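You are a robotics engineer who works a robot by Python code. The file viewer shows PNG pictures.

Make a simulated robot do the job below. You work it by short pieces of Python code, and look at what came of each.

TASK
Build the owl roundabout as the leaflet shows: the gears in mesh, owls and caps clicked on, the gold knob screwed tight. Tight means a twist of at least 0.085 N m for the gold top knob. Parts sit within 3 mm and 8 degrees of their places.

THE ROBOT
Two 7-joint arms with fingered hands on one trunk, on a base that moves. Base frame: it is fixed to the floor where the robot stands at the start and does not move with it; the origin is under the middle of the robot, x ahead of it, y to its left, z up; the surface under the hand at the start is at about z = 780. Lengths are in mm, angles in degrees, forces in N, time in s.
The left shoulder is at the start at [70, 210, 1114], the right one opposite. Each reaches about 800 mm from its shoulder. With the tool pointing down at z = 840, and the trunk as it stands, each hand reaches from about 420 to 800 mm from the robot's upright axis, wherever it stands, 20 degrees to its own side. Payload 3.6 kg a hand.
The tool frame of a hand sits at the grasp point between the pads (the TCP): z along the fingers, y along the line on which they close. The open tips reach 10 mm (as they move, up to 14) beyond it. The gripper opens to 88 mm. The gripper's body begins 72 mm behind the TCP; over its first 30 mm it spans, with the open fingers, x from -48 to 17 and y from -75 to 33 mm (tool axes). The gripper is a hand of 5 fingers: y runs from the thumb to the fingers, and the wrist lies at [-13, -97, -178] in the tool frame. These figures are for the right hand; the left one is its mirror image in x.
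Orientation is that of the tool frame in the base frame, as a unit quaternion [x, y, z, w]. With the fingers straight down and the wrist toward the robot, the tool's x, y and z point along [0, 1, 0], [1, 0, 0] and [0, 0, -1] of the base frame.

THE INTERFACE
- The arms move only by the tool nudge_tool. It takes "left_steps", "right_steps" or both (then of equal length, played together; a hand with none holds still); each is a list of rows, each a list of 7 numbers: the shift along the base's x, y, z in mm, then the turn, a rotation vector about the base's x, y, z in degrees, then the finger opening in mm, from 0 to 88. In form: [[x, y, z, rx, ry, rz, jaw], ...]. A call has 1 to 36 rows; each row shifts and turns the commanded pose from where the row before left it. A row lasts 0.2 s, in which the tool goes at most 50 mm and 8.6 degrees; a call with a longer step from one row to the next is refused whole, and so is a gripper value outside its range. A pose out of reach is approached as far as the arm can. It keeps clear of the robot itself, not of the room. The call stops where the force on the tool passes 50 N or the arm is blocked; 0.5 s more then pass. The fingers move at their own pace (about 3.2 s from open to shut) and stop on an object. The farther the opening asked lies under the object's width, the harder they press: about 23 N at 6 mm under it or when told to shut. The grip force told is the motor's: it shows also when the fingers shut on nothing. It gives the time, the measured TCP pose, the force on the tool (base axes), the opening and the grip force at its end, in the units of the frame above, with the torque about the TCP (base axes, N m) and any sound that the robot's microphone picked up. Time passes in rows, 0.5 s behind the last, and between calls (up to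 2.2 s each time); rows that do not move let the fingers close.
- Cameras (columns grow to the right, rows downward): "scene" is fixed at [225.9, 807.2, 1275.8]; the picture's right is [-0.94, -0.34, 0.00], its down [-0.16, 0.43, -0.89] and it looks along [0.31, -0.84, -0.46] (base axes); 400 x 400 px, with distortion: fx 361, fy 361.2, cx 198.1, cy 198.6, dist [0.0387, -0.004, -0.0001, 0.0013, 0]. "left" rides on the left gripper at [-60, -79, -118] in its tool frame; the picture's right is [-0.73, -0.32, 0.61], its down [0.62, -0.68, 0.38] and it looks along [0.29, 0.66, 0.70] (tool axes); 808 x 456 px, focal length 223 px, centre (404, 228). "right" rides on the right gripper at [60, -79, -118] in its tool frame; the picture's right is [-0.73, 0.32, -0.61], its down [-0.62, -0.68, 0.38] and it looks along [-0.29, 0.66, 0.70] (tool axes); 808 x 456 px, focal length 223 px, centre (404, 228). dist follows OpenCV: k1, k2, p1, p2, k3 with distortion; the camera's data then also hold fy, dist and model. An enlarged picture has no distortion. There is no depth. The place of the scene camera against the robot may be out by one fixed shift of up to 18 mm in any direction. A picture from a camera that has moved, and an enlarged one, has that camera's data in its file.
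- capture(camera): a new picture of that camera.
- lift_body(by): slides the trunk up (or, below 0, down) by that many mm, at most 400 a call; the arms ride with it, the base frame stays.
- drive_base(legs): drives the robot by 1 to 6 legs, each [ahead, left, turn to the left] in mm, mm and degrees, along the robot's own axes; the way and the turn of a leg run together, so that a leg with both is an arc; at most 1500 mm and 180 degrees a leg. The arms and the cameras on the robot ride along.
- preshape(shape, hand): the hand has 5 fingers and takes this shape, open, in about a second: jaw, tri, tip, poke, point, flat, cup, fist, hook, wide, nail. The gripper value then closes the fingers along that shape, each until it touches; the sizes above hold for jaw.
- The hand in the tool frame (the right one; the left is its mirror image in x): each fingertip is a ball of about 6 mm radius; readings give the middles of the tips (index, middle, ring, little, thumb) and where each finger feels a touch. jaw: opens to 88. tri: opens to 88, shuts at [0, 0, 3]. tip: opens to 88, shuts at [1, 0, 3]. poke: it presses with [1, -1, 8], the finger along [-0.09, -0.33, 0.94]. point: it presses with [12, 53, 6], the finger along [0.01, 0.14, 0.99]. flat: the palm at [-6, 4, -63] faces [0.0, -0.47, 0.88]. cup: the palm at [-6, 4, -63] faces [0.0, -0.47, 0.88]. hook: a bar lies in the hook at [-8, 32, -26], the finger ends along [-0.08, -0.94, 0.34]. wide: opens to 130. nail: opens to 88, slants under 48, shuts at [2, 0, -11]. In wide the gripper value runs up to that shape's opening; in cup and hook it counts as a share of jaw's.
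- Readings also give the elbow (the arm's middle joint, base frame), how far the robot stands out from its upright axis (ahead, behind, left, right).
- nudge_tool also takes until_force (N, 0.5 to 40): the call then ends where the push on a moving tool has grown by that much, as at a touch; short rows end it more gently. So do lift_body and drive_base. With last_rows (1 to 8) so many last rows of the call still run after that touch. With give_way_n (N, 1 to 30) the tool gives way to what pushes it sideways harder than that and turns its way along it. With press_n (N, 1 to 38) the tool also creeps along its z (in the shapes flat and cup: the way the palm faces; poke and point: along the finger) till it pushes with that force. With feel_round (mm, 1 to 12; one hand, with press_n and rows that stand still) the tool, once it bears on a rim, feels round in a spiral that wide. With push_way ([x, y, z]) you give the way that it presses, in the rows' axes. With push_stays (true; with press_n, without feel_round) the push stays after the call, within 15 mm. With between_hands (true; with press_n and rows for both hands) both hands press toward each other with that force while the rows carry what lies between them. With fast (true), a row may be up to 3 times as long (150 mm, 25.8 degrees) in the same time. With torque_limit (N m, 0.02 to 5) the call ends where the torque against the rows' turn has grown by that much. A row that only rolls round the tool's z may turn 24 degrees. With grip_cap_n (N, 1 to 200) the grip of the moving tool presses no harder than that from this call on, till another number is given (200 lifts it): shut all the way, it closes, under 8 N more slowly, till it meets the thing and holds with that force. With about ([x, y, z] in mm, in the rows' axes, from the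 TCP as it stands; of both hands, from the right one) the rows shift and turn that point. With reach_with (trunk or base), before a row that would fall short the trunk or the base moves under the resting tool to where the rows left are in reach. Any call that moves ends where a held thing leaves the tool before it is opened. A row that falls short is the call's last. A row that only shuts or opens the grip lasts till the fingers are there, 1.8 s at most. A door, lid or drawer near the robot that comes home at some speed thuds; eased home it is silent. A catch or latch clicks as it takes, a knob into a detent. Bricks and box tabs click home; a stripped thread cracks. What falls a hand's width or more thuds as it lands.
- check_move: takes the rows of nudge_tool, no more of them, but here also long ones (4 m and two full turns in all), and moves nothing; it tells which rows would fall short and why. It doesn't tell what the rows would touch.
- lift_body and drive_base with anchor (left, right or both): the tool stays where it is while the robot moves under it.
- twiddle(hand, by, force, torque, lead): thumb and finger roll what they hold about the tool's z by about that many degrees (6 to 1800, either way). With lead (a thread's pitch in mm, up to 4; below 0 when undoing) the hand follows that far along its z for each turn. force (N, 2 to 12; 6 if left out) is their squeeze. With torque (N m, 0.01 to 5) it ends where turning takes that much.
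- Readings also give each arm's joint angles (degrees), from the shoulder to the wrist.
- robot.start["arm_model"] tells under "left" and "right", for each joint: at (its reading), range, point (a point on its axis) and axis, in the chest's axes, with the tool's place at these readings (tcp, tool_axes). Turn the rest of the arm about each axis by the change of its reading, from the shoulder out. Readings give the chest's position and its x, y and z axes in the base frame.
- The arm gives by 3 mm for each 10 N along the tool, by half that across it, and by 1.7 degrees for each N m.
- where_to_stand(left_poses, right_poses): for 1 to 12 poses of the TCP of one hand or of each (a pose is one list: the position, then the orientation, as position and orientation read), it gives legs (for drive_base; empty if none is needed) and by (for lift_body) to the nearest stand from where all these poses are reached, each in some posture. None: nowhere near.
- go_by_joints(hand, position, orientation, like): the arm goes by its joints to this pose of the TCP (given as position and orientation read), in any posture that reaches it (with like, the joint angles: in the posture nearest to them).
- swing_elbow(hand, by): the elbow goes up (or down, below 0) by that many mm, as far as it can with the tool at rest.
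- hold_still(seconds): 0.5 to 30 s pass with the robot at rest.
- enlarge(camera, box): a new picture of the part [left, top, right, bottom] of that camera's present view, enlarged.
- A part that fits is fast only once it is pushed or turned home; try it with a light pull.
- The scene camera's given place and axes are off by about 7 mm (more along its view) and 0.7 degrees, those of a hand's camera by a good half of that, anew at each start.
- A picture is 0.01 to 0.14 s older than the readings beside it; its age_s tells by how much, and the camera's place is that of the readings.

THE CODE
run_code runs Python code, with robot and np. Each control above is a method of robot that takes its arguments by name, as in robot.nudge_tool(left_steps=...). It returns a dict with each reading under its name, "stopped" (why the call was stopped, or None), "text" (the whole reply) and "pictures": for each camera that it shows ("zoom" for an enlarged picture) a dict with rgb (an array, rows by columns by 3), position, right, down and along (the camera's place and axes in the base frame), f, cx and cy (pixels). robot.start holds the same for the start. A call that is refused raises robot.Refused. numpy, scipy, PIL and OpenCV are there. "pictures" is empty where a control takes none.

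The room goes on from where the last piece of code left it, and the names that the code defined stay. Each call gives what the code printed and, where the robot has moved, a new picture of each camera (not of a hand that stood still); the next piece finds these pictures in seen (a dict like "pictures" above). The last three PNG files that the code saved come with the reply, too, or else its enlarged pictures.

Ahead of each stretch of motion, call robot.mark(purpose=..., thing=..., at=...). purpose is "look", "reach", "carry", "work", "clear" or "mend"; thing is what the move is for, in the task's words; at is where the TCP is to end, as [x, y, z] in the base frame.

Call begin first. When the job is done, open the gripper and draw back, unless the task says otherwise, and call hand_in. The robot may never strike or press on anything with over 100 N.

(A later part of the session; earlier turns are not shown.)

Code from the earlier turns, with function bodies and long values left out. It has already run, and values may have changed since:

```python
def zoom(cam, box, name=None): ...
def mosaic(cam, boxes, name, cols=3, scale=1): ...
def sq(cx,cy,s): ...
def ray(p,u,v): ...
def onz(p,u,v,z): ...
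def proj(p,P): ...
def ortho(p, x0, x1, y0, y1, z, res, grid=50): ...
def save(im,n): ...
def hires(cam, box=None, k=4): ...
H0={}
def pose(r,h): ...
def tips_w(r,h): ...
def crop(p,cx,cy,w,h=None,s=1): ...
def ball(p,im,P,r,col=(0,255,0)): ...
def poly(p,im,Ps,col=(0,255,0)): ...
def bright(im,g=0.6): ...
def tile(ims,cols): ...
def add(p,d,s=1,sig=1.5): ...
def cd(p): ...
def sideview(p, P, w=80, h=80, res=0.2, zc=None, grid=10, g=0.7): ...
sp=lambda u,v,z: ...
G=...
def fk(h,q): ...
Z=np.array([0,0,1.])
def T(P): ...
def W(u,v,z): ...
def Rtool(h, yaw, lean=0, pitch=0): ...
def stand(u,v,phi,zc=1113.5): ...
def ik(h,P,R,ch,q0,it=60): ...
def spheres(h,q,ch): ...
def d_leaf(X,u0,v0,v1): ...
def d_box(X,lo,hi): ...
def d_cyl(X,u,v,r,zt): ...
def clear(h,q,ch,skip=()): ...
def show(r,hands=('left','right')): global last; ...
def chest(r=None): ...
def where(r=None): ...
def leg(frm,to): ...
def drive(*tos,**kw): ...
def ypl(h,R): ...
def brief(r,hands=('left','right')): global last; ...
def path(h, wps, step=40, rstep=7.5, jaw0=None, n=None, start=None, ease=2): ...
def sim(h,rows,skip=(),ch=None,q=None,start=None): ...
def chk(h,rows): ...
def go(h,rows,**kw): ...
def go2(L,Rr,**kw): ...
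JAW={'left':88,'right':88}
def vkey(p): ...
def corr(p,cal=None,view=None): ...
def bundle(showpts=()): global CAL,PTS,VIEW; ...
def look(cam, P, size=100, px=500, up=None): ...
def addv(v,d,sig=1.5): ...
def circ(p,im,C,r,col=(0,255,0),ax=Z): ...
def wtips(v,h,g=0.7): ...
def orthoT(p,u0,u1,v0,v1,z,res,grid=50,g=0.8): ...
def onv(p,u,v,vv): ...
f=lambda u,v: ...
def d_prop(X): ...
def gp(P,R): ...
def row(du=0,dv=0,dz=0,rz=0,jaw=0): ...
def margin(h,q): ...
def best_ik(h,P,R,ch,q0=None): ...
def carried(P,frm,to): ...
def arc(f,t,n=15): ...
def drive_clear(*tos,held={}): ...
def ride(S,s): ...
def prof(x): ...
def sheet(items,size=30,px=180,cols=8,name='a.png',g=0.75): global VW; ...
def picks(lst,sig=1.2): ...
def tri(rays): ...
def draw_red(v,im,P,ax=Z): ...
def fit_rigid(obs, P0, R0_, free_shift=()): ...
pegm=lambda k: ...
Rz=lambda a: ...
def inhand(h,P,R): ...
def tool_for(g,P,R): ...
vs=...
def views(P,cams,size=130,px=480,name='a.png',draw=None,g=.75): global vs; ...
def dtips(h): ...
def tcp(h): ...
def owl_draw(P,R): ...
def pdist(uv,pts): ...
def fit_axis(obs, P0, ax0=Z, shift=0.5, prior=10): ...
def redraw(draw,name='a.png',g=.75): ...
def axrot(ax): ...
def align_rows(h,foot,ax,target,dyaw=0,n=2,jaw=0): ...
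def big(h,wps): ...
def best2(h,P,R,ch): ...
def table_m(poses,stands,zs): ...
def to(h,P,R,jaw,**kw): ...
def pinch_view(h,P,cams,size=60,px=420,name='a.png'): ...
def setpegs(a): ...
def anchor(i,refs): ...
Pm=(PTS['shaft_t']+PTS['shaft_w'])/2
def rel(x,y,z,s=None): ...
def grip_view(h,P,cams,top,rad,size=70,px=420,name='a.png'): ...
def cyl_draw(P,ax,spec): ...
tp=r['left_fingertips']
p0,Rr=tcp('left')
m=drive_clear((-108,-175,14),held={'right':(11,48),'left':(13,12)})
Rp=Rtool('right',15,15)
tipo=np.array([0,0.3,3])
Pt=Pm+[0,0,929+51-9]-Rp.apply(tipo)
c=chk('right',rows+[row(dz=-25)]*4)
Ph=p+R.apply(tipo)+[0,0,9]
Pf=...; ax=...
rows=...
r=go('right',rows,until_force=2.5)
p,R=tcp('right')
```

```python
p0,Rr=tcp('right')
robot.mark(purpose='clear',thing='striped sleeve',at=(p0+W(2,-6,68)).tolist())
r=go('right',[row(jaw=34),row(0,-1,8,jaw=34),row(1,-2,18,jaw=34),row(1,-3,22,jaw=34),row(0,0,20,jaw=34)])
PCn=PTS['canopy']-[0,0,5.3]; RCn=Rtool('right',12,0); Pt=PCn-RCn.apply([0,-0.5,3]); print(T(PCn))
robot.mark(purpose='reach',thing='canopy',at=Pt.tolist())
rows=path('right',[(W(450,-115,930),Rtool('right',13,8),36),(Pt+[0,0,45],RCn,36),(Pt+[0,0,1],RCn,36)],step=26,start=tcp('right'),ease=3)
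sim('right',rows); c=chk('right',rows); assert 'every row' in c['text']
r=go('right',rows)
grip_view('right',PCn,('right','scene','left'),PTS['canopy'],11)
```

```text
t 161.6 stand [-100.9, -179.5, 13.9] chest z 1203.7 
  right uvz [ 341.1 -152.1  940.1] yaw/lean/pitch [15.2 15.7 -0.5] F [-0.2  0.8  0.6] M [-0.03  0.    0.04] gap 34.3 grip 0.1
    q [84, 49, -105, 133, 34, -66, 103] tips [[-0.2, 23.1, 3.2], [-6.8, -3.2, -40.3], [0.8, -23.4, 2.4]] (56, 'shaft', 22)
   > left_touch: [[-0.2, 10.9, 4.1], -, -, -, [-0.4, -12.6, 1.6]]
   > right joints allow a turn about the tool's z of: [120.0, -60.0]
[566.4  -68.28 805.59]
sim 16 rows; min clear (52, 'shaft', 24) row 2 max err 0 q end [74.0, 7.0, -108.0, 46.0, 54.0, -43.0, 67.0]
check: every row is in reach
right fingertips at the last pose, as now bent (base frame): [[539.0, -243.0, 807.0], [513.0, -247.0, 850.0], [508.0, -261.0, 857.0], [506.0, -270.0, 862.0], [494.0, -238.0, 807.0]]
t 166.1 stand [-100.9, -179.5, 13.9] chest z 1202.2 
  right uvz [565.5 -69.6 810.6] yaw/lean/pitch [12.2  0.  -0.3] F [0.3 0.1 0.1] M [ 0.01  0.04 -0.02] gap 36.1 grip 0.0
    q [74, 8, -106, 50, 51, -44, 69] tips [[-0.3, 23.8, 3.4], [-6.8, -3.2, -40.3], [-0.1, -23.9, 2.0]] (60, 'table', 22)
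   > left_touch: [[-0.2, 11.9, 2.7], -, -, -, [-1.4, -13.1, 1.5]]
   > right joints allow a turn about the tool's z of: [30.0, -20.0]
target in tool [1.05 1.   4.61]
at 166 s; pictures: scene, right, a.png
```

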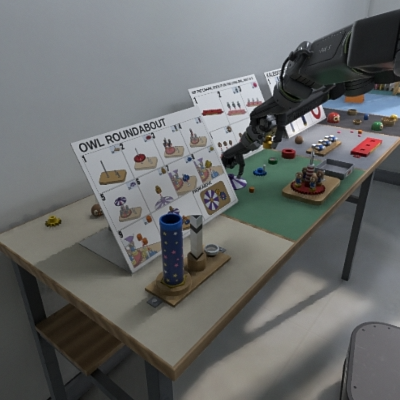

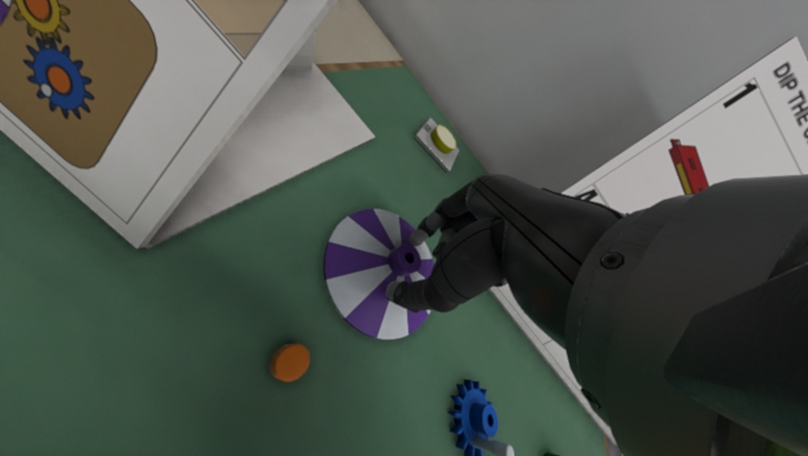

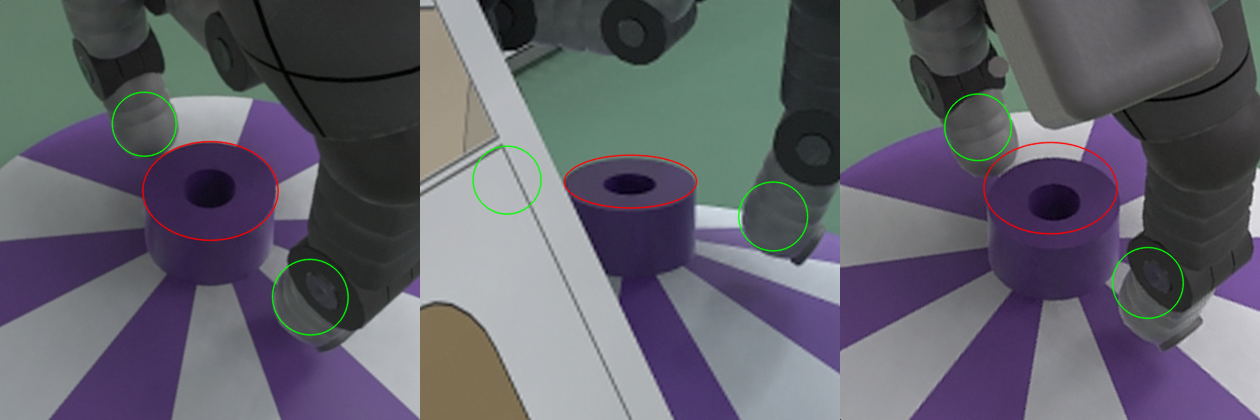

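```python
r=go('right',[row(0.9,1.2,-1.5,jaw=36),row(jaw=36),row(),row()],grip_cap_n=7)
tp=r['right_fingertips']; assert 25<tp[0][1]-tp[4][1]<35
robot.mark(purpose='carry',thing='canopy',at=(Pm+[0,0,908]).tolist())
p0,Rr=tcp('right'); gcan=Rr.inv().apply(PTS['canopy']-p0); print(gcan); gcan[1]=(tp[0][1]+tp[4][1])/2+0.5
Rp=Rtool('right',15,0); Pt=Pm+[0,0,962]-Rp.apply(gcan)
rows=path('right',[(p0+W(-8,-5,50),Rr,0),(Pt+W(85,25,14),Rp,0),(Pt,Rp,0)],step=24,start=(p0,Rr),ease=3)
sim('right',rows+[row(dz=-25)]*2); c=chk('right',rows+[row(dz=-25)]*2); assert 'every row' in c['text']
r=go('right',rows); p,R=tcp('right'); Ph=p+R.apply(gcan)
views(Ph-[0,0,22],('right','scene','left'),size=125,px=500,draw=lambda v,im:(cyl_draw(Ph,Z,[(0,4.4),(-30.5,52.5)])(v,im),circ(v,im,PTS['shaft_t'],3,(0,255,255))))
```

```text
t 168.8 stand [-100.9, -179.5, 13.9] chest z 1202.2 
  right uvz [566.6 -69.9 808.3] yaw/lean/pitch [12.2  0.  -0.3] F [ 0.5 -0.5  0.1] M [ 0.02 -0.02  0.  ] gap 18.5 grip 7.1
    q [74, 8, -106, 49, 51, -44, 68] tips [[1.1, 12.9, 2.3], [-7.2, -3.0, -46.5], [0.3, -14.9, 1.5]] (59, 'table', 22)
   > left_mean force: [-0.2, -0.11, -0.12]
   > left_touch: [[0.1, 11.8, 2.7], -, -, -, [-1.8, -12.6, 1.4]]
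   > right_mean force: [0.06, -0.01, 0.07]
   > right_touch: [[0.2, 9.1, 2.6], -, -, -, [-0.4, -10.9, 2.2]]
   > right joints allow a turn about the tool's z of: [30.0, -20.0]
[ 0.96 -0.39 -2.65]
sim 19 rows; min clear (23, 'shaft', 22) row 18 max err 0 q end [88.0, 36.0, -112.0, 128.0, 36.0, -79.0, 103.0]
check: every row is in reach
right fingertips at the last pose, as now bent (base frame): [[289.0, -243.0, 906.0], [273.0, -251.0, 955.0], [269.0, -263.0, 961.0], [268.0, -273.0, 966.0], [261.0, -243.0, 907.0]]
t 173.3 stand [-100.9, -179.5, 13.9] chest z 1202.8 
  right uvz [ 337.7 -149.4  958.7] yaw/lean/pitch [14.6 -0.1  0.2] F [-0.3  0.1 -0.2] M [-0.   -0.02  0.02] gap 18.6 grip 6.6
    q [106, 32, -121, 131, 48, -73, 110] tips [[-0.4, 13.1, 3.2], [-6.2, -1.5, -49.1], [0.9, -14.7, 1.5]] (72, 'shaft', 22)
   > left_touch: [[-0.1, 11.4, 3.1], -, -, -, [-0.6, -13.3, 2.2]]
   > right_touch: [[0.5, 10.8, 3.0], -, -, -, [0.8, -11.0, 2.3]]
   > right joints allow a turn about the tool's z of: [110.0, -60.0]
at 173 s; pictures: scene, right, a.png
```

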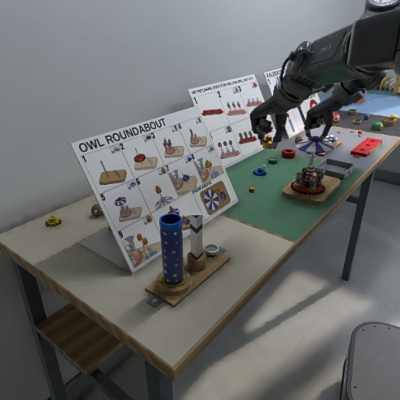

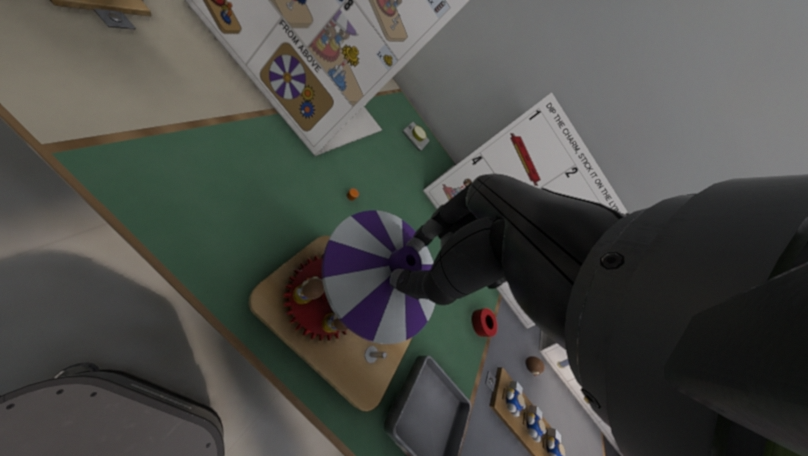

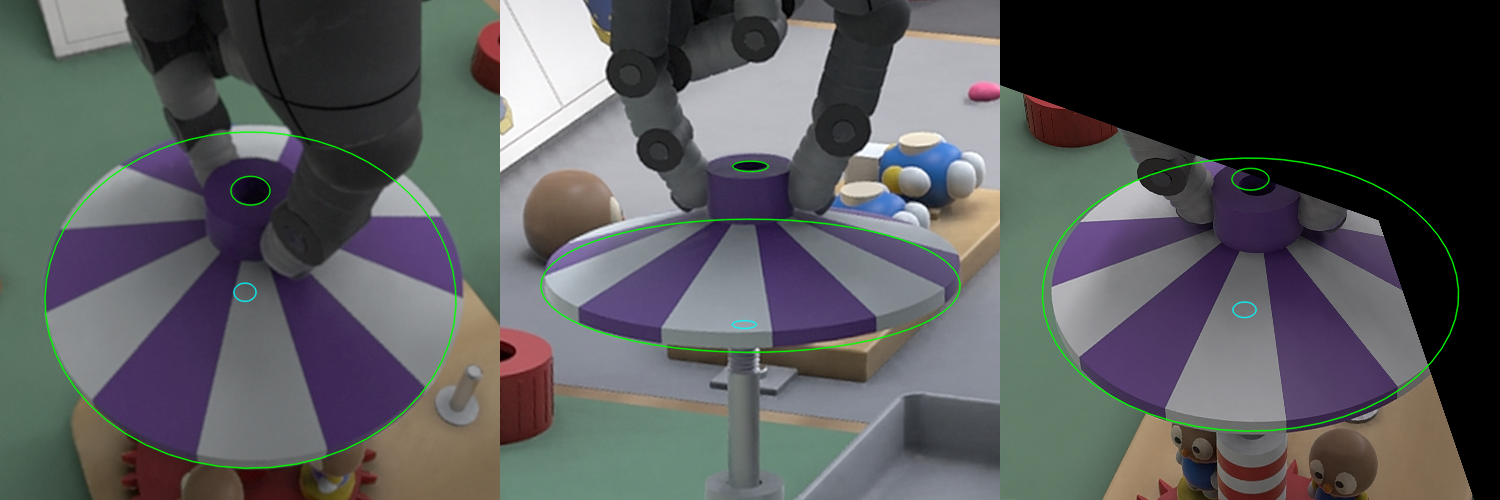

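```python
anchor(0,[(PTS['pinb_t'],(475,370))]); anchor(2,[(Pm+[0,0,879],(251.5,431))])
Pf,ax=fit_axis([(0,'pt',0,0,[(251,190)]),(0,'circ',-26.2,52,[(46,300),(463,293),(262,461),(262,125)]),(1,'pt',0,0,[(250,166)]),(1,'circ',-26.2,52,[(45,268),(460,260),(250,331),(80,301),(376,317)]),(1,'circ',-30,52,[(250,347)]),(2,'pt',0,0,[(256,183)]),(2,'circ',-26.2,52,[(51,283),(256,421),(396,385)])],Ph)
print('foot',T(Pf-30*ax),'mast',T(PTS['shaft_t']))
rows=align_rows('right',Pf-30*ax,ax,PTS['shaft_t']+[0,0,3],0,2)+[row(dz=-3)]*2+[row(dz=-5)]*6+[row(dz=-3)]*2+[row(dz=-1.5)]*5
r=go('right',rows,until_force=2.5)
p,R=tcp('right'); print('foot z',(p+R.apply(gcan))[2]-30)
views(Pm+[0,0,895],('scene','left'),size=130,px=400,draw=cyl_draw(Pm+[0,0,909],Z,[(0,11),(-30,52)]))
```

```text
view 0 shift px [ 3.5  -0.52]
view 2 shift px [ 7.61 11.36]
fit rms 0.71 shifts [-0.22  0.55  0.07  0.32 -0.37 -0.79] P [ 336.4  -147.91  963.17] tilt uv [ 0.91 -0.02]
foot [ 335.92 -147.9   933.17] mast [ 337.86 -146.89  920.91]
t 177.1 stand [-100.9, -179.5, 13.9] chest z 1203.2 STOPPED: stopped in row 17 (right hand): the force on the tool changed by as much as was asked; the commanded pose now lies on the row's line, as far along as the tool got
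  right uvz [ 338.8 -144.9  905.7] yaw/lean/pitch [14.8 -0.5 -0.5] F [-0.5 -0.6  1.3] M [-0.03 -0.01  0.02] gap 16.6 grip 7.2
    q [99, 29, -125, 127, 38, -73, 114] tips [[-0.4, 13.1, 3.2], [-6.2, -1.5, -49.1], [0.6, -15.3, 2.3]] (20, 'shaft', 22)
   > left_touch: [[0.1, 11.8, 3.2], -, -, -, [-1.2, -12.9, 2.3]]
   > right_touch: [[0.2, 9.4, 3.0], -, -, -, [0.1, -10.7, 3.2]]
   > right joints allow a turn about the tool's z of: [100.0, -60.0]
   > stopped in row 17 (right hand): the force on the tool changed by as much as was asked; the commanded pose now lies on the row's line, as far along as the tool got
foot z 878.8917932774646
at 177 s; pictures: scene, right, a.png
```

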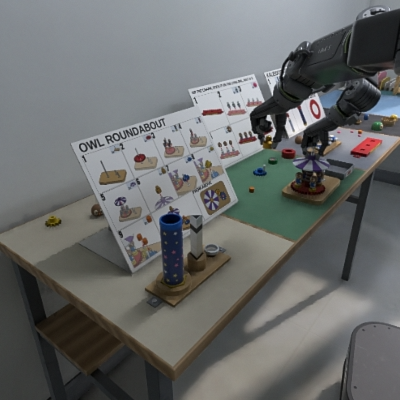

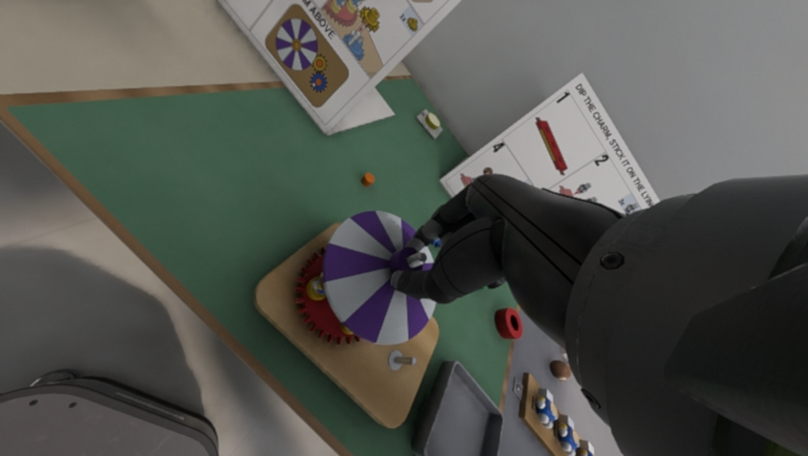

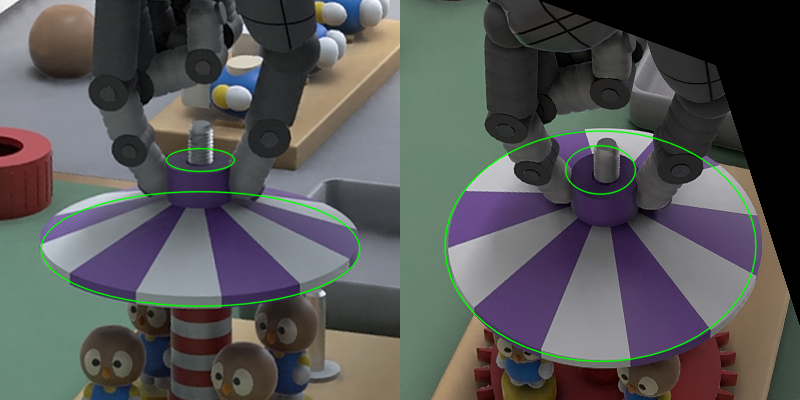

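```python
p0,Rr=tcp('right')
robot.mark(purpose='clear',thing='canopy',at=(p0+[0,0,35]).tolist())
r=go('right',[row(jaw=34),row(0,0,6,jaw=34),row(0,-1,14,jaw=34),row(1,-3,15,jaw=34)])
robot.mark(purpose='carry',thing='gold knob',at=(Pm+[0,0,930]).tolist())
gk=np.array([-0.3,-1.3,11.]); RK=Rtool('left',-25,0); Pt=Pm+[0,0,929]-RK.apply(gk)
L=path('left',[(Pt+W(2,35,30),RK,0),(Pt,RK,0)],step=22,start=tcp('left'),ease=3)
Rw=path('right',[(W(400,-330,945),Rtool('right',32,20),32)],step=24,start=tcp('right'))
Rw+= [row(jaw=32)]*(len(L)-len(Rw))
sim('left',L); sim('right',Rw); c=robot.check_move(left_steps=L,right_steps=Rw); assert 'every row' in c['text'],c['text']
r=go2(L,Rw); p,R=tcp('left'); Ph=p+R.apply(gk)
views(Ph,('right','scene','left'),size=70,px=450,draw=lambda v,im:(cyl_draw(Ph,Z,[(0,12.4),(12.3,12.4)])(v,im),circ(v,im,PTS['shaft_t'],3,(0,255,255)),circ(v,im,Pm+[0,0,909],11,(0,255,255))))
```

```text
t 179.5 stand [-100.9, -179.5, 13.9] chest z 1203.2 
  right uvz [ 342.5 -149.   941.3] yaw/lean/pitch [14.8 -0.6 -0.6] F [0.9 0.1 1.1] M [-0.01 -0.    0.  ] gap 33.7 grip 0.2
    q [103, 32, -122, 130, 43, -73, 111] tips [[0.0, 22.6, 2.9], [-6.9, -3.4, -40.2], [-0.3, -23.1, 2.8]] (55, 'shaft', 22)
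   > left_touch: [[0.1, 12.7, 3.3], -, -, -, [-1.6, -13.2, 2.6]]
   > right joints allow a turn about the tool's z of: [100.0, -60.0]
sim 15 rows; min clear (53, 'shaft', 22) row 14 max err 0 q end [96.0, 16.0, -111.0, 113.0, 49.0, -55.0, 76.0]
sim 15 rows; min clear (57, 'shaft', 22) row 0 max err 0 q end [124.0, 77.0, -147.0, 117.0, 93.0, -24.0, 20.0]
t 183.8 stand [-100.9, -179.5, 13.9] chest z 1203.4 
  left uvz [ 340.2 -146.7  939.5] yaw/lean/pitch [-24.7   0.1   0.2] F [-0.3 -0.3 -1. ] M [-0.03  0.02  0.01] gap 21.1 grip 5.2
    q [95, 17, -111, 114, 48, -55, 76] tips [[-0.2, 16.7, 3.1], [7.2, -2.8, -48.9], [-0.1, -17.0, 2.5]] (52, 'shaft', 22)
  right uvz [ 399.5 -330.4  941.7] yaw/lean/pitch [32.  20.4  0.1] F [ 0.  -0.1  0.3] M [0.03 0.02 0.02] gap 32.0 grip 0.0
    q [103, 81, -123, 118, 88, -30, 22] tips [[-0.3, 21.9, 2.4], [-6.9, -3.4, -40.2], [0.8, -23.6, 2.7]] (184, 'table', 22)
   > left_touch: [[-0.5, 12.5, 2.8], -, -, -, [-2.3, -12.2, 3.0]]
   > left joints allow a turn about the tool's z of: [30.0, -90.0]
   > right joints allow a turn about the tool's z of: [140.0, 0.0]
at 184 s; pictures: scene, right, left, a.png
```

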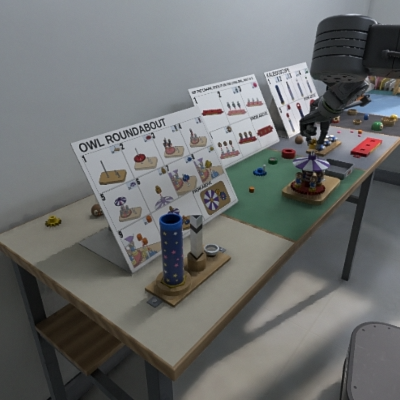

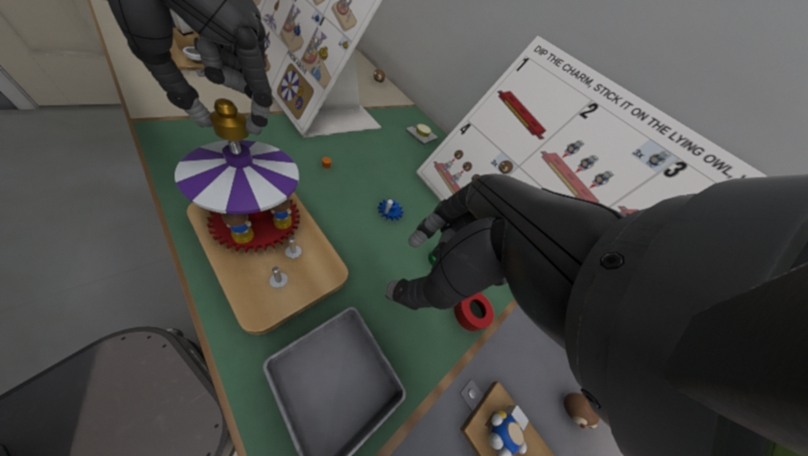

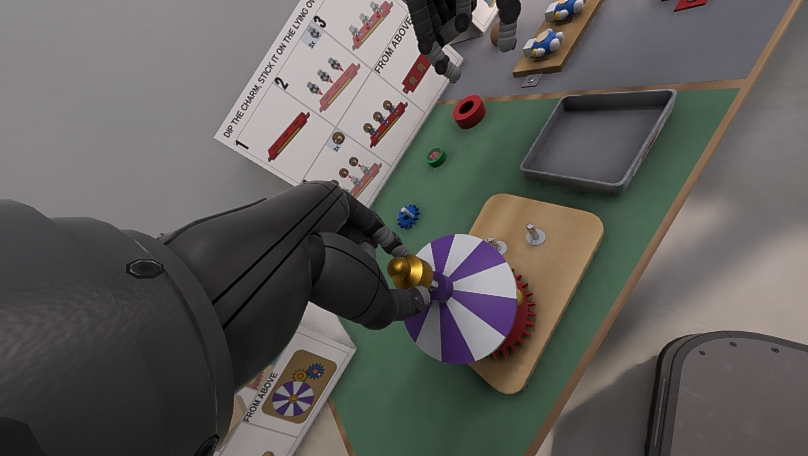

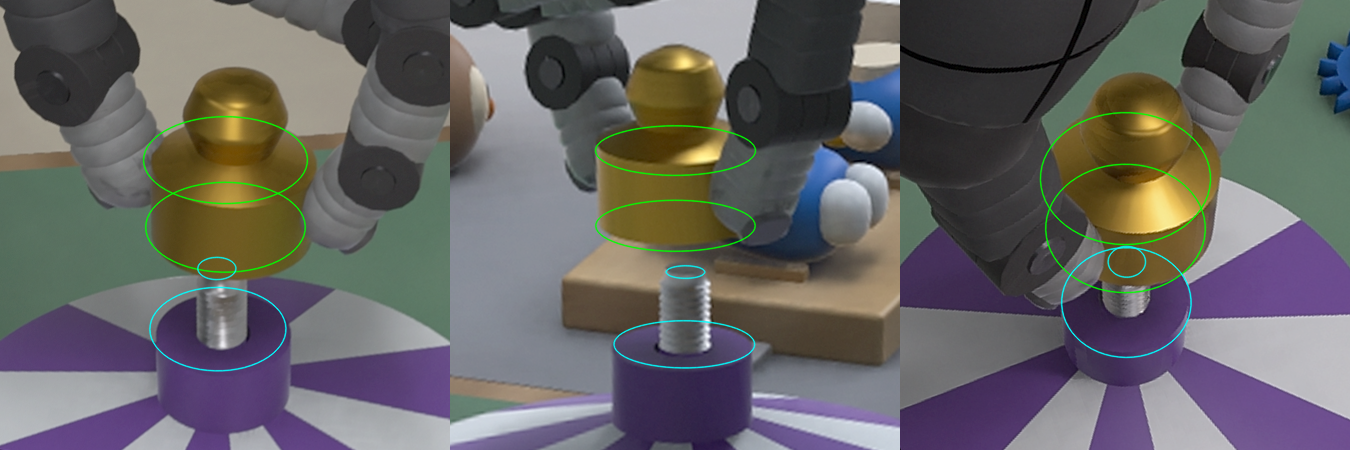

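```python
anchor(0,[(Pm+[0,0,909],(222,334))])
Pf,ax=fit_axis([(0,'circ',12.3,12.4,[(151,165),(316,165),(233,208)]),(0,'circ',0,12.4,[(232,281),(152,235)]),(0,'pt',20.5,0,[(235,118)]),
(1,'circ',12.3,12.4,[(145,143),(226,168)]),(1,'circ',0,12.4,[(226,245),(147,220)]),(1,'pt',20.5,0,[(226,91)]),
(2,'circ',12.3,12.4,[(321,173),(236,236)]),(2,'circ',0,12.4,[(236,284),(315,225)]),(2,'pt',20.5,0,[(236,130)])],Ph)
p,R=tcp('left'); print('knob in tool',R.inv().apply(Pf-p))
robot.mark(purpose='work',thing='gold knob',at=(Pm+[0,0,925]).tolist())
rows=align_rows('left',Pf,ax,PTS['shaft_t']+[0,0,2],0,3)+[row(dz=-1.5)]*8
r=go('left',rows,until_force=2)
p,R=tcp('left'); Ph=p+R.apply(gk); print('foot',T(Ph))
def knob_view(z,cams=('right','scene')): views(Pm+[0,0,922],cams,size=60,px=360,draw=lambda v,im:(cyl_draw(Pm+[0,0,z],Z,[(0,12.4)])(v,im),circ(v,im,Pm+[0,0,909],11,(0,255,255))))
knob_view(Ph[2])
```

```text
view 0 shift px [4.57 6.76]
fit rms 0.43 shifts [-0.14  0.08  0.2   0.09  0.02 -0.34] P [ 339.83 -147.84  929.41] tilt uv [0.43 0.58]
knob in tool [-1.47 -0.17 10.17]
t 185.8 stand [-100.9, -179.5, 13.9] chest z 1203.3 STOPPED: stopped in row 8 (left hand): the force on the tool changed by as much as was asked; the commanded pose now lies on the row's line, as far along as the tool got
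  left uvz [ 338.2 -147.7  930.2] yaw/lean/pitch [-25.2  -0.9  -0.3] F [ 0.8 -0.7 -0.4] M [0.01 0.   0.  ] gap 21.7 grip 4.7
    q [94, 16, -112, 114, 46, -55, 77] tips [[0.2, 14.4, 2.9], [7.2, -2.8, -48.9], [-0.5, -16.2, 1.9]] (43, 'shaft', 22)
   > left_touch: [[-0.8, 11.3, 3.0], -, -, -, [-1.0, -13.2, 2.3]]
   > left joints allow a turn about the tool's z of: [30.0, -90.0]
   > stopped in row 8 (left hand): the force on the tool changed by as much as was asked; the commanded pose now lies on the row's line, as far along as the tool got
foot [ 336.81 -147.32  920.03]
at 186 s; pictures: scene, left, a.png
```

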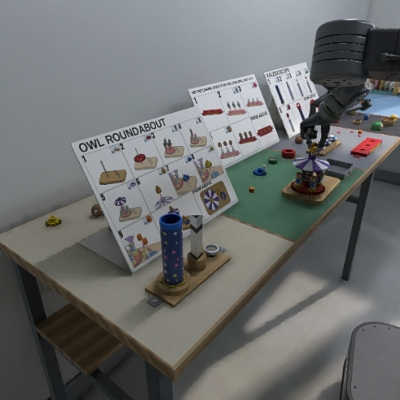

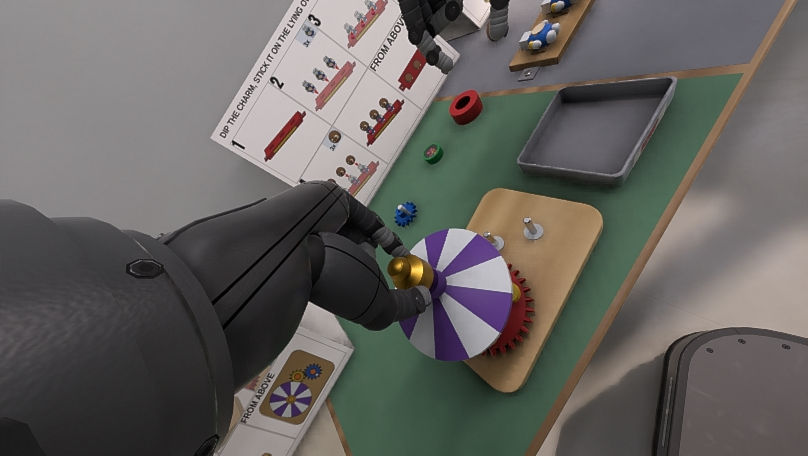

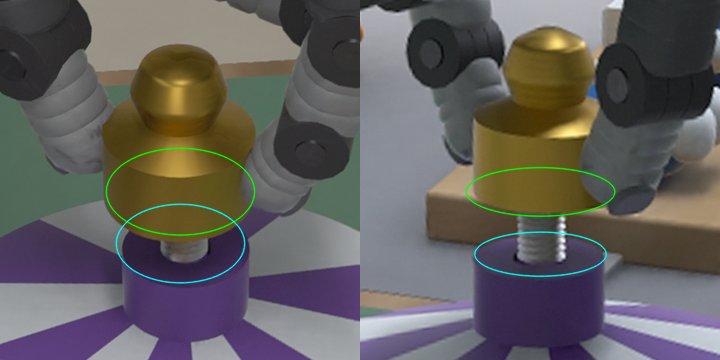

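```python
r=go('left',[row(1.1,0.3,0.2),row(dz=-1)]+[row(dz=-1)]*5,until_force=2.5)
p,R=tcp('left'); Ph=p+R.apply([-1,-0.5,10.3]); print('foot',T(Ph))
knob_view(Ph[2],('right','scene','left'))
```

```text
t 187.3 stand [-100.9, -179.5, 13.9] chest z 1203.4 STOPPED: stopped in row 5 (left hand): the force on the tool changed by as much as was asked; the commanded pose now lies on the row's line, as far along as the tool got
  left uvz [ 338.1 -146.2  928.4] yaw/lean/pitch [-25.2  -0.9  -0.3] F [-0.2  0.6 -0.6] M [ 0.03 -0.03 -0.01] gap 21.8 grip 5.1
    q [94, 16, -112, 114, 45, -55, 77] tips [[0.2, 14.4, 2.9], [7.2, -2.8, -48.9], [0.0, -17.4, 2.1]] (42, 'shaft', 22)
   > left_touch: [[0.7, 12.0, 3.0], -, -, -, [-1.1, -13.8, 1.4]]
   > left joints allow a turn about the tool's z of: [30.0, -90.0]
   > stopped in row 5 (left hand): the force on the tool changed by as much as was asked; the commanded pose now lies on the row's line, as far along as the tool got
foot [ 337.19 -146.95  918.48]
at 187 s; pictures: scene, a.png
```

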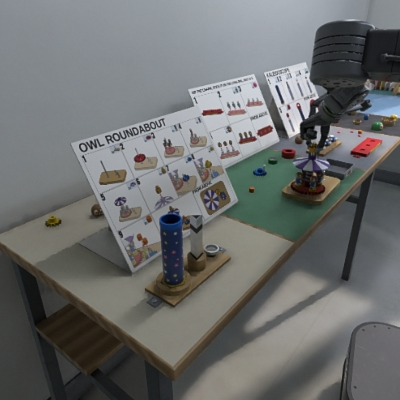

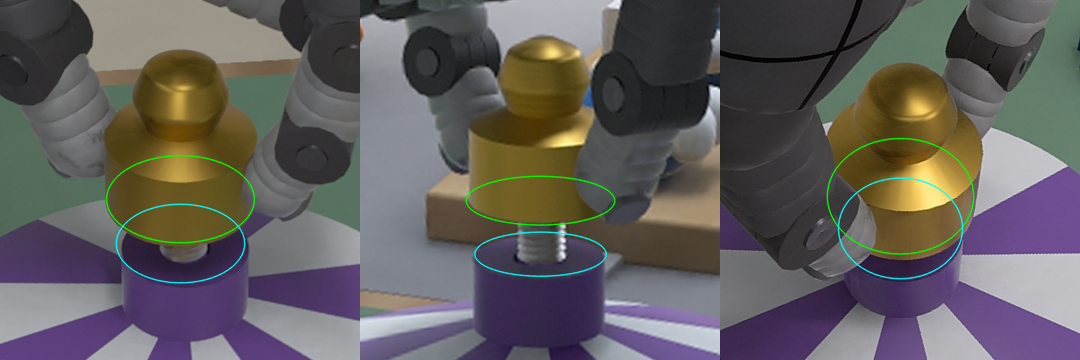

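```python
r=robot.twiddle(hand='left',by=360,force=5,lead=1.25,torque=0.06); brief(r,['left'])
p,R=tcp('left'); Ph=p+R.apply([-1,-0.5,10.3]); print('foot',T(Ph))
knob_view(918.5,('right','scene','left'))
```

```text
t 209.8 stand [-100.9, -179.5, 13.9] chest z 1203.4 
  left uvz [ 338.2 -147.1  927.3] yaw/lean/pitch [-25.2  -0.9  -0.3] F [-0.9 -0.1 -0.2] M [-0.   -0.02  0.  ] gap 30.6 grip 0.0
    q [94, 16, -112, 114, 45, -55, 77] tips [[-0.5, 19.8, 4.4], [7.2, -3.1, -41.2], [-0.2, -22.5, 1.8]] (41, 'shaft', 22)
   > fingers rolled: 359.0
   > strokes: 11
foot [ 337.08 -147.65  917.1 ]
at 210 s; pictures: scene, left, a.png
```

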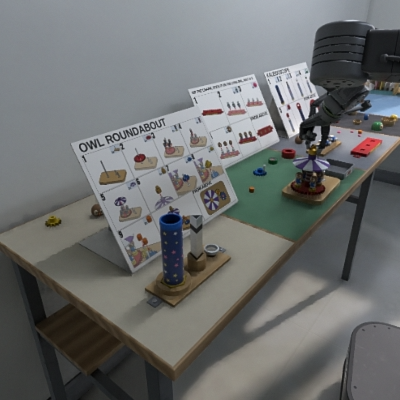

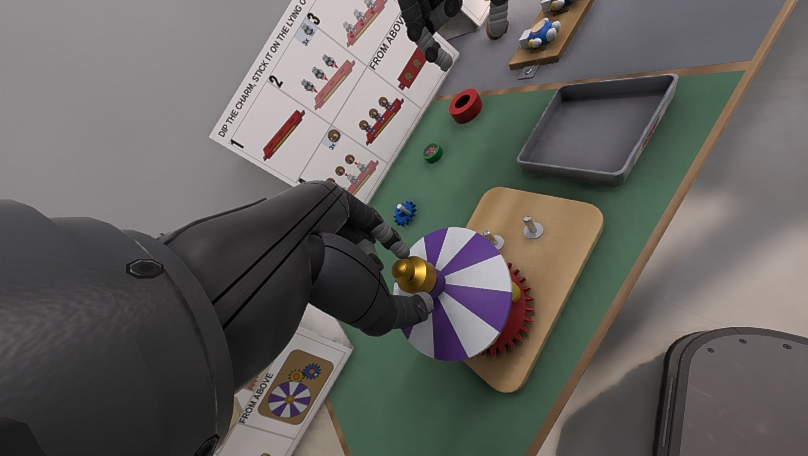

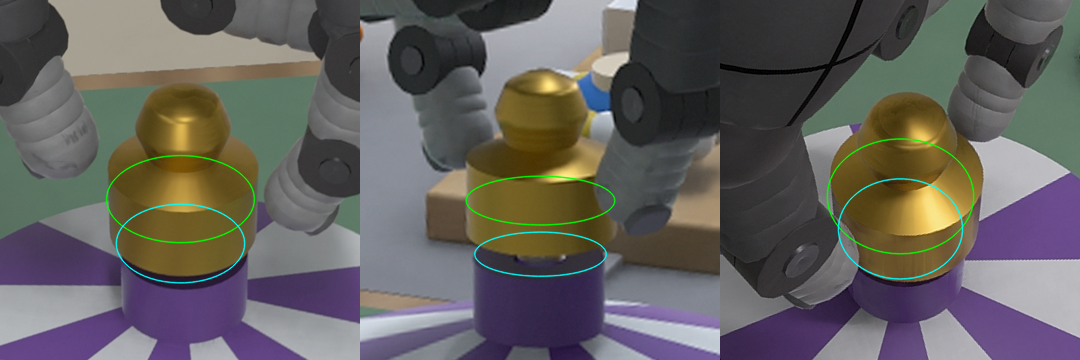

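```python
JAW['left']=31
r=go('left',[row(0.3,0,-2.5,jaw=31),row(0.2,0,-3,jaw=31)])
r=robot.twiddle(hand='left',by=360,force=6,lead=1.5,torque=0.06); brief(r,['left'])
knob_view(912.7,('right','scene'))
```

```text
t 210.7 stand [-100.9, -179.5, 13.9] chest z 1203.4 
  left uvz [ 339.4 -147.1  922.8] yaw/lean/pitch [-25.2  -0.9  -0.3] F [ 0.2 -0.8 -0.5] M [-0.03  0.03 -0.02] gap 28.8 grip 0.1
    q [93, 16, -112, 113, 44, -55, 77] tips [[-0.1, 20.8, 3.7], [6.9, -3.3, -40.5], [-0.2, -22.3, 3.2]] (36, 'shaft', 22)
   > left joints allow a turn about the tool's z of: [30.0, -90.0]
t 235.1 stand [-100.9, -179.5, 13.9] chest z 1203.4 
  left uvz [ 339.  -146.6  920.7] yaw/lean/pitch [-25.2  -0.9  -0.3] F [ 0.   0.9 -0.2] M [ 0.02 -0.02 -0.03] gap 27.2 grip 0.0
    q [93, 16, -112, 113, 44, -55, 77] tips [[-2.8, 19.9, 4.3], [7.2, -2.6, -42.8], [2.5, -21.6, 2.5]] (35, 'shaft', 22)
   > left_mean force: [0.03, 0.51, -0.19]
   > right_mean force: [0.02, -0.23, -0.12]
   > fingers rolled: 358.0
   > strokes: 11
at 235 s; pictures: scene, left, a.png
```

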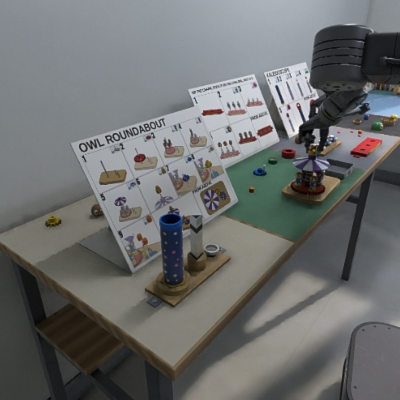

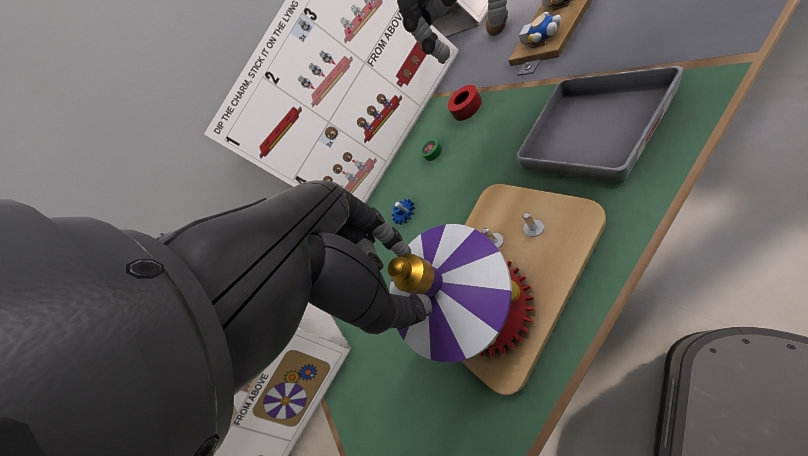

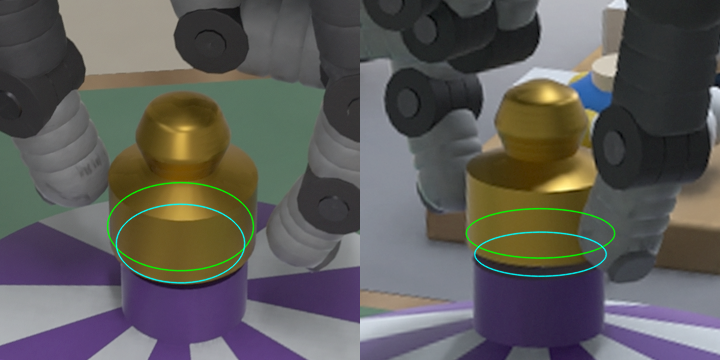

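```python
r=robot.twiddle(hand='left',by=720,force=10,lead=1.5,torque=0.11); brief(r,['left'])
knob_view(909.5,('right','scene'))
sheet([('scene','pinb_t'),('right','pinb_t')],name='b.png')
```

```text
t 305.4 stand [-100.9, -179.5, 13.9] chest z 1201.6 STOPPED: it turns too hard, or the strokes slip, at about 0.05 N m
  left uvz [ 337.3 -142.8  918.4] yaw/lean/pitch [-6.3 -0.9 -0.5] F [ 0.5 -0.   0.6] M [-0.01 -0.   -0.05] gap 40.7 grip 0.1
    q [93, 12, -112, 113, 43, -69, 97] tips [[-0.3, 26.8, 4.0], [8.5, -3.3, -38.6], [-0.3, -26.8, 2.0]] (32, 'shaft', 22)
   > fingers rolled: 402.0
   > strokes: 11
   > stopped: it turns too hard, or the strokes slip, at about 0.05 N m
at 305 s; pictures: scene, left, a.png, b.png
```

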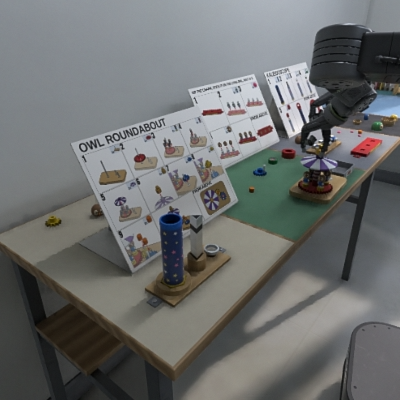

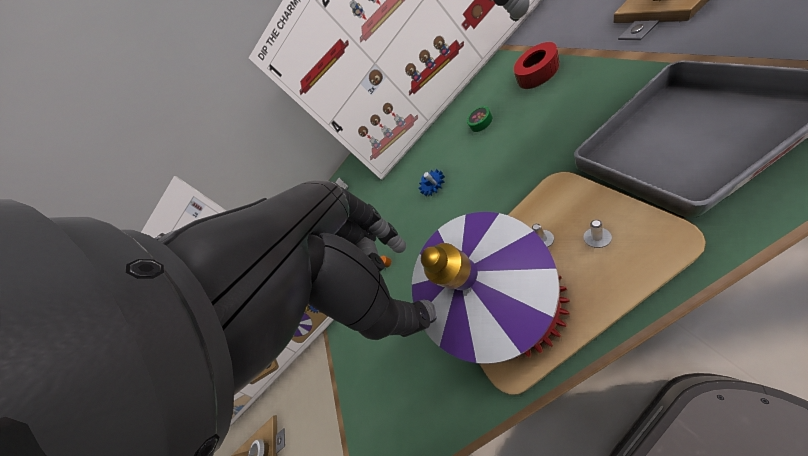

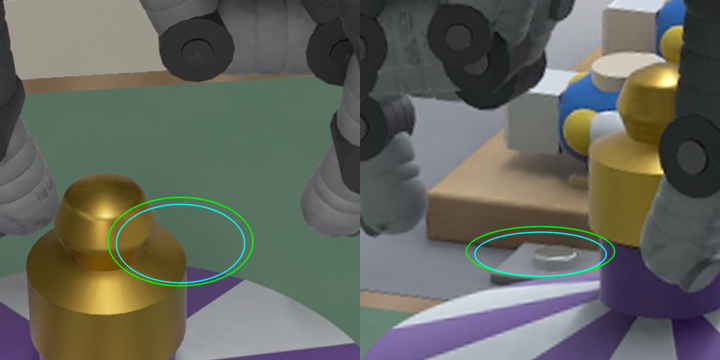

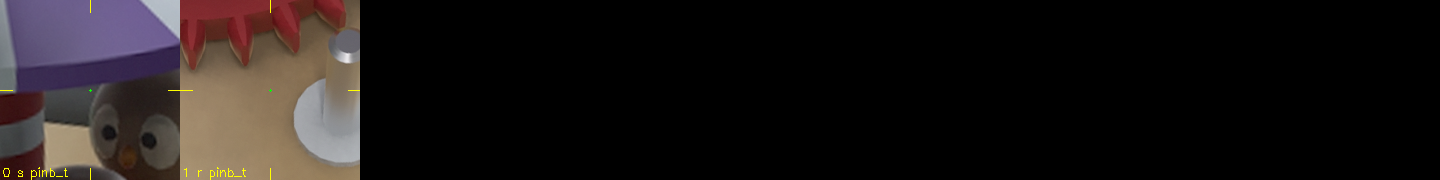

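```python
HLn=corr(hires('left',[404,0,808,456],2)); HRn=corr(hires('right',[100,0,504,456],2))
save(tile([orthoT(corr(H0['right']),220,450,-460,-50,797.5,0.8,20),orthoT(HRn,220,450,-460,-50,797.5,0.8,20),orthoT(HLn,220,450,-460,-50,797.5,0.8,20)],3),'b.png')
views(W(322,-175,865),('right','scene','left'),size=200,px=500)
```

```text
at 305 s; pictures: b.png, a.png
```

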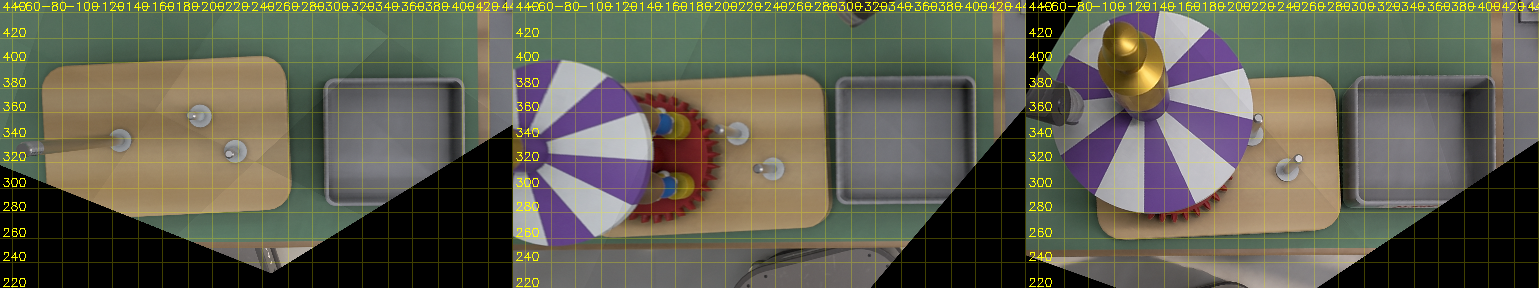

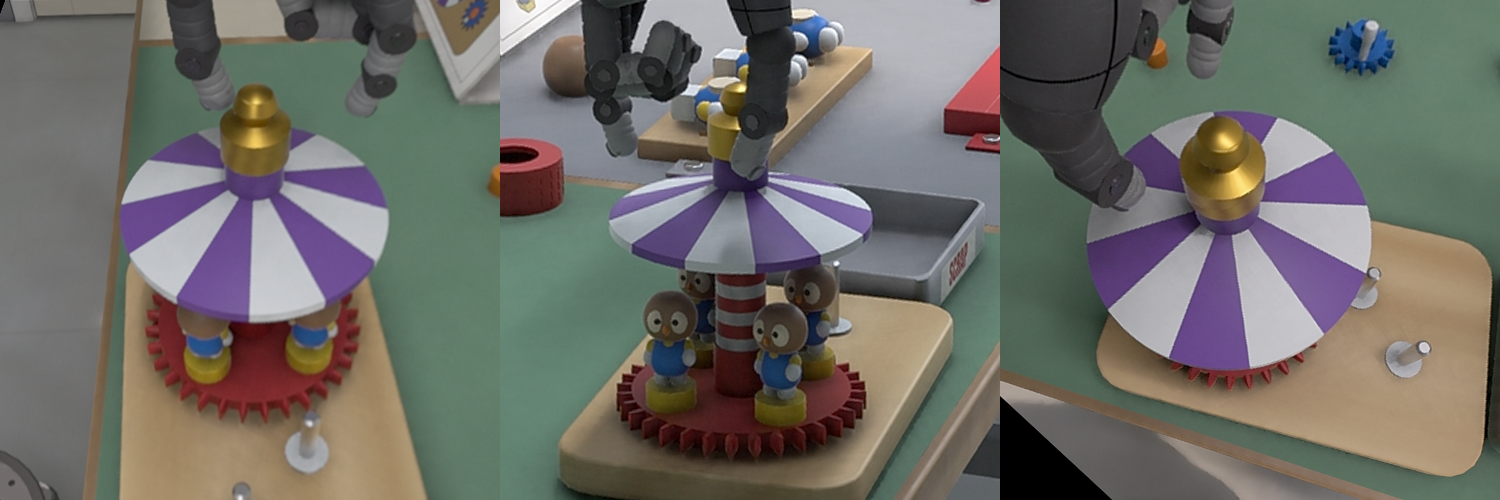

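```python
Pk,e=tri([ray(vs[0],255,104),ray(vs[1],240,101),ray(vs[2],221,143)]); print('ball',T(Pk),e)
dB=Pk-Pm; dB[2]=0
for n in ('shaft_t','shaft_w','piny_t','piny_w','pinb_t','pinb_w'): G[n+'2']=PTS[n]+dB
Pm2=Pm+dB
robot.mark(purpose='mend',thing='gold knob',at=(Pm2+[0,0,919]).tolist())
p0,Rr=tcp('left'); RK=Rtool('left',5,0)
L=path('left',[(p0+[0,0,32],Rr,40),(Pm2+[0,0,957],RK,40)],step=14,start=(p0,Rr))
RH=Rtool('right',25,15); PH=W(360,-282,797.5)
Rw=path('right',[(PH-RH.apply([1,-1,8])+[0,0,65],RH,32)],n=len(L),start=tcp('right'))
sim('left',L); sim('right',Rw); c=robot.check_move(left_steps=L,right_steps=Rw); assert 'every row' in c['text'],c['text']
r=go2(L,Rw)
r=robot.preshape(shape='tri',hand='left'); r=robot.preshape(shape='poke',hand='right'); brief(r); print(r['right_fingertips'])
G['ball2']=Pk
sheet([('right','ball2'),('scene','ball2'),('left','ball2'),('right','piny_t2'),('right','pinb_t2'),('left','piny_t2'),('left','pinb_t2'),('scene','pinb_t2')])
```

```text
ball [ 323.65 -166.49  930.17] [0.4432622806880391, 0.48506423619131483, 0.31101398678845793]
sim 5 rows; min clear (40, 'shaft', 22) row 0 max err 0 q end [95.0, 6.0, -107.0, 113.0, 51.0, -81.0, 107.0]
sim 5 rows; min clear (114, 'table', 22) row 4 max err 0 q end [86.0, 72.0, -121.0, 125.0, 32.0, -33.0, 78.0]
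t 307.5 stand [-100.9, -179.5, 13.9] chest z 1202.1 
  left uvz [ 324.1 -167.6  958.6] yaw/lean/pitch [ 5.1  0.1 -0.1] F [-0.5 -0.1  0.8] M [-0.    0.01 -0.03] gap 40.3 grip 0.0
    q [101, 4, -111, 114, 54, -77, 111] tips [[0.2, 25.6, 4.9], [8.5, -3.3, -38.6], [-0.3, -26.8, 2.0]] (67, 'shaft', 22)
  right uvz [ 361.5 -285.1  872. ] yaw/lean/pitch [25.2 14.9  0.1] F [0.3 0.5 0.1] M [-0.02  0.    0.03] gap 32.0 grip 0.1
    q [86, 72, -120, 126, 33, -33, 77] tips [[-0.3, 21.9, 2.4], [-6.9, -3.4, -40.2], [0.8, -23.6, 2.7]] (116, 'table', 22)
   > left joints allow a turn about the tool's z of: [60.0, -50.0]
   > right joints allow a turn about the tool's z of: [140.0, -20.0]
t 310.0 stand [-100.9, -179.5, 13.9] chest z 1202.1 
  left uvz [ 324.2 -167.8  958.5] yaw/lean/pitch [ 5.1  0.1 -0.1] F [-0.5 -0.1  0.3] M [-0.03 -0.02 -0.02] gap 81.8 grip 0.1
    q [101, 4, -111, 113, 54, -77, 111] tips [[-7.4, 49.2, 2.3], [6.7, 49.8, 3.5], [0.0, -50.2, 0.8]] (67, 'shaft', 22)
  right uvz [ 361.6 -285.2  872.1] yaw/lean/pitch [25.2 14.9  0.1] F [-0.4 -0.  -0.4] M [ 0.   -0.01 -0.01] gap 0.0 grip 0.1
    q [86, 72, -120, 126, 33, -33, 77] tips [[2.4, 4.9, 3.8], [-7.3, -3.3, -36.0], [8.9, 0.6, -31.6]] (116, 'table', 22)
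[[2.4, 4.9, 3.8], [-7.3, -3.3, -36.0], [-21.1, -5.7, -41.0], [-31.8, -7.2, -47.1], [8.9, 0.6, -31.6]]
at 320 s; pictures: scene, right, left, a.png
```

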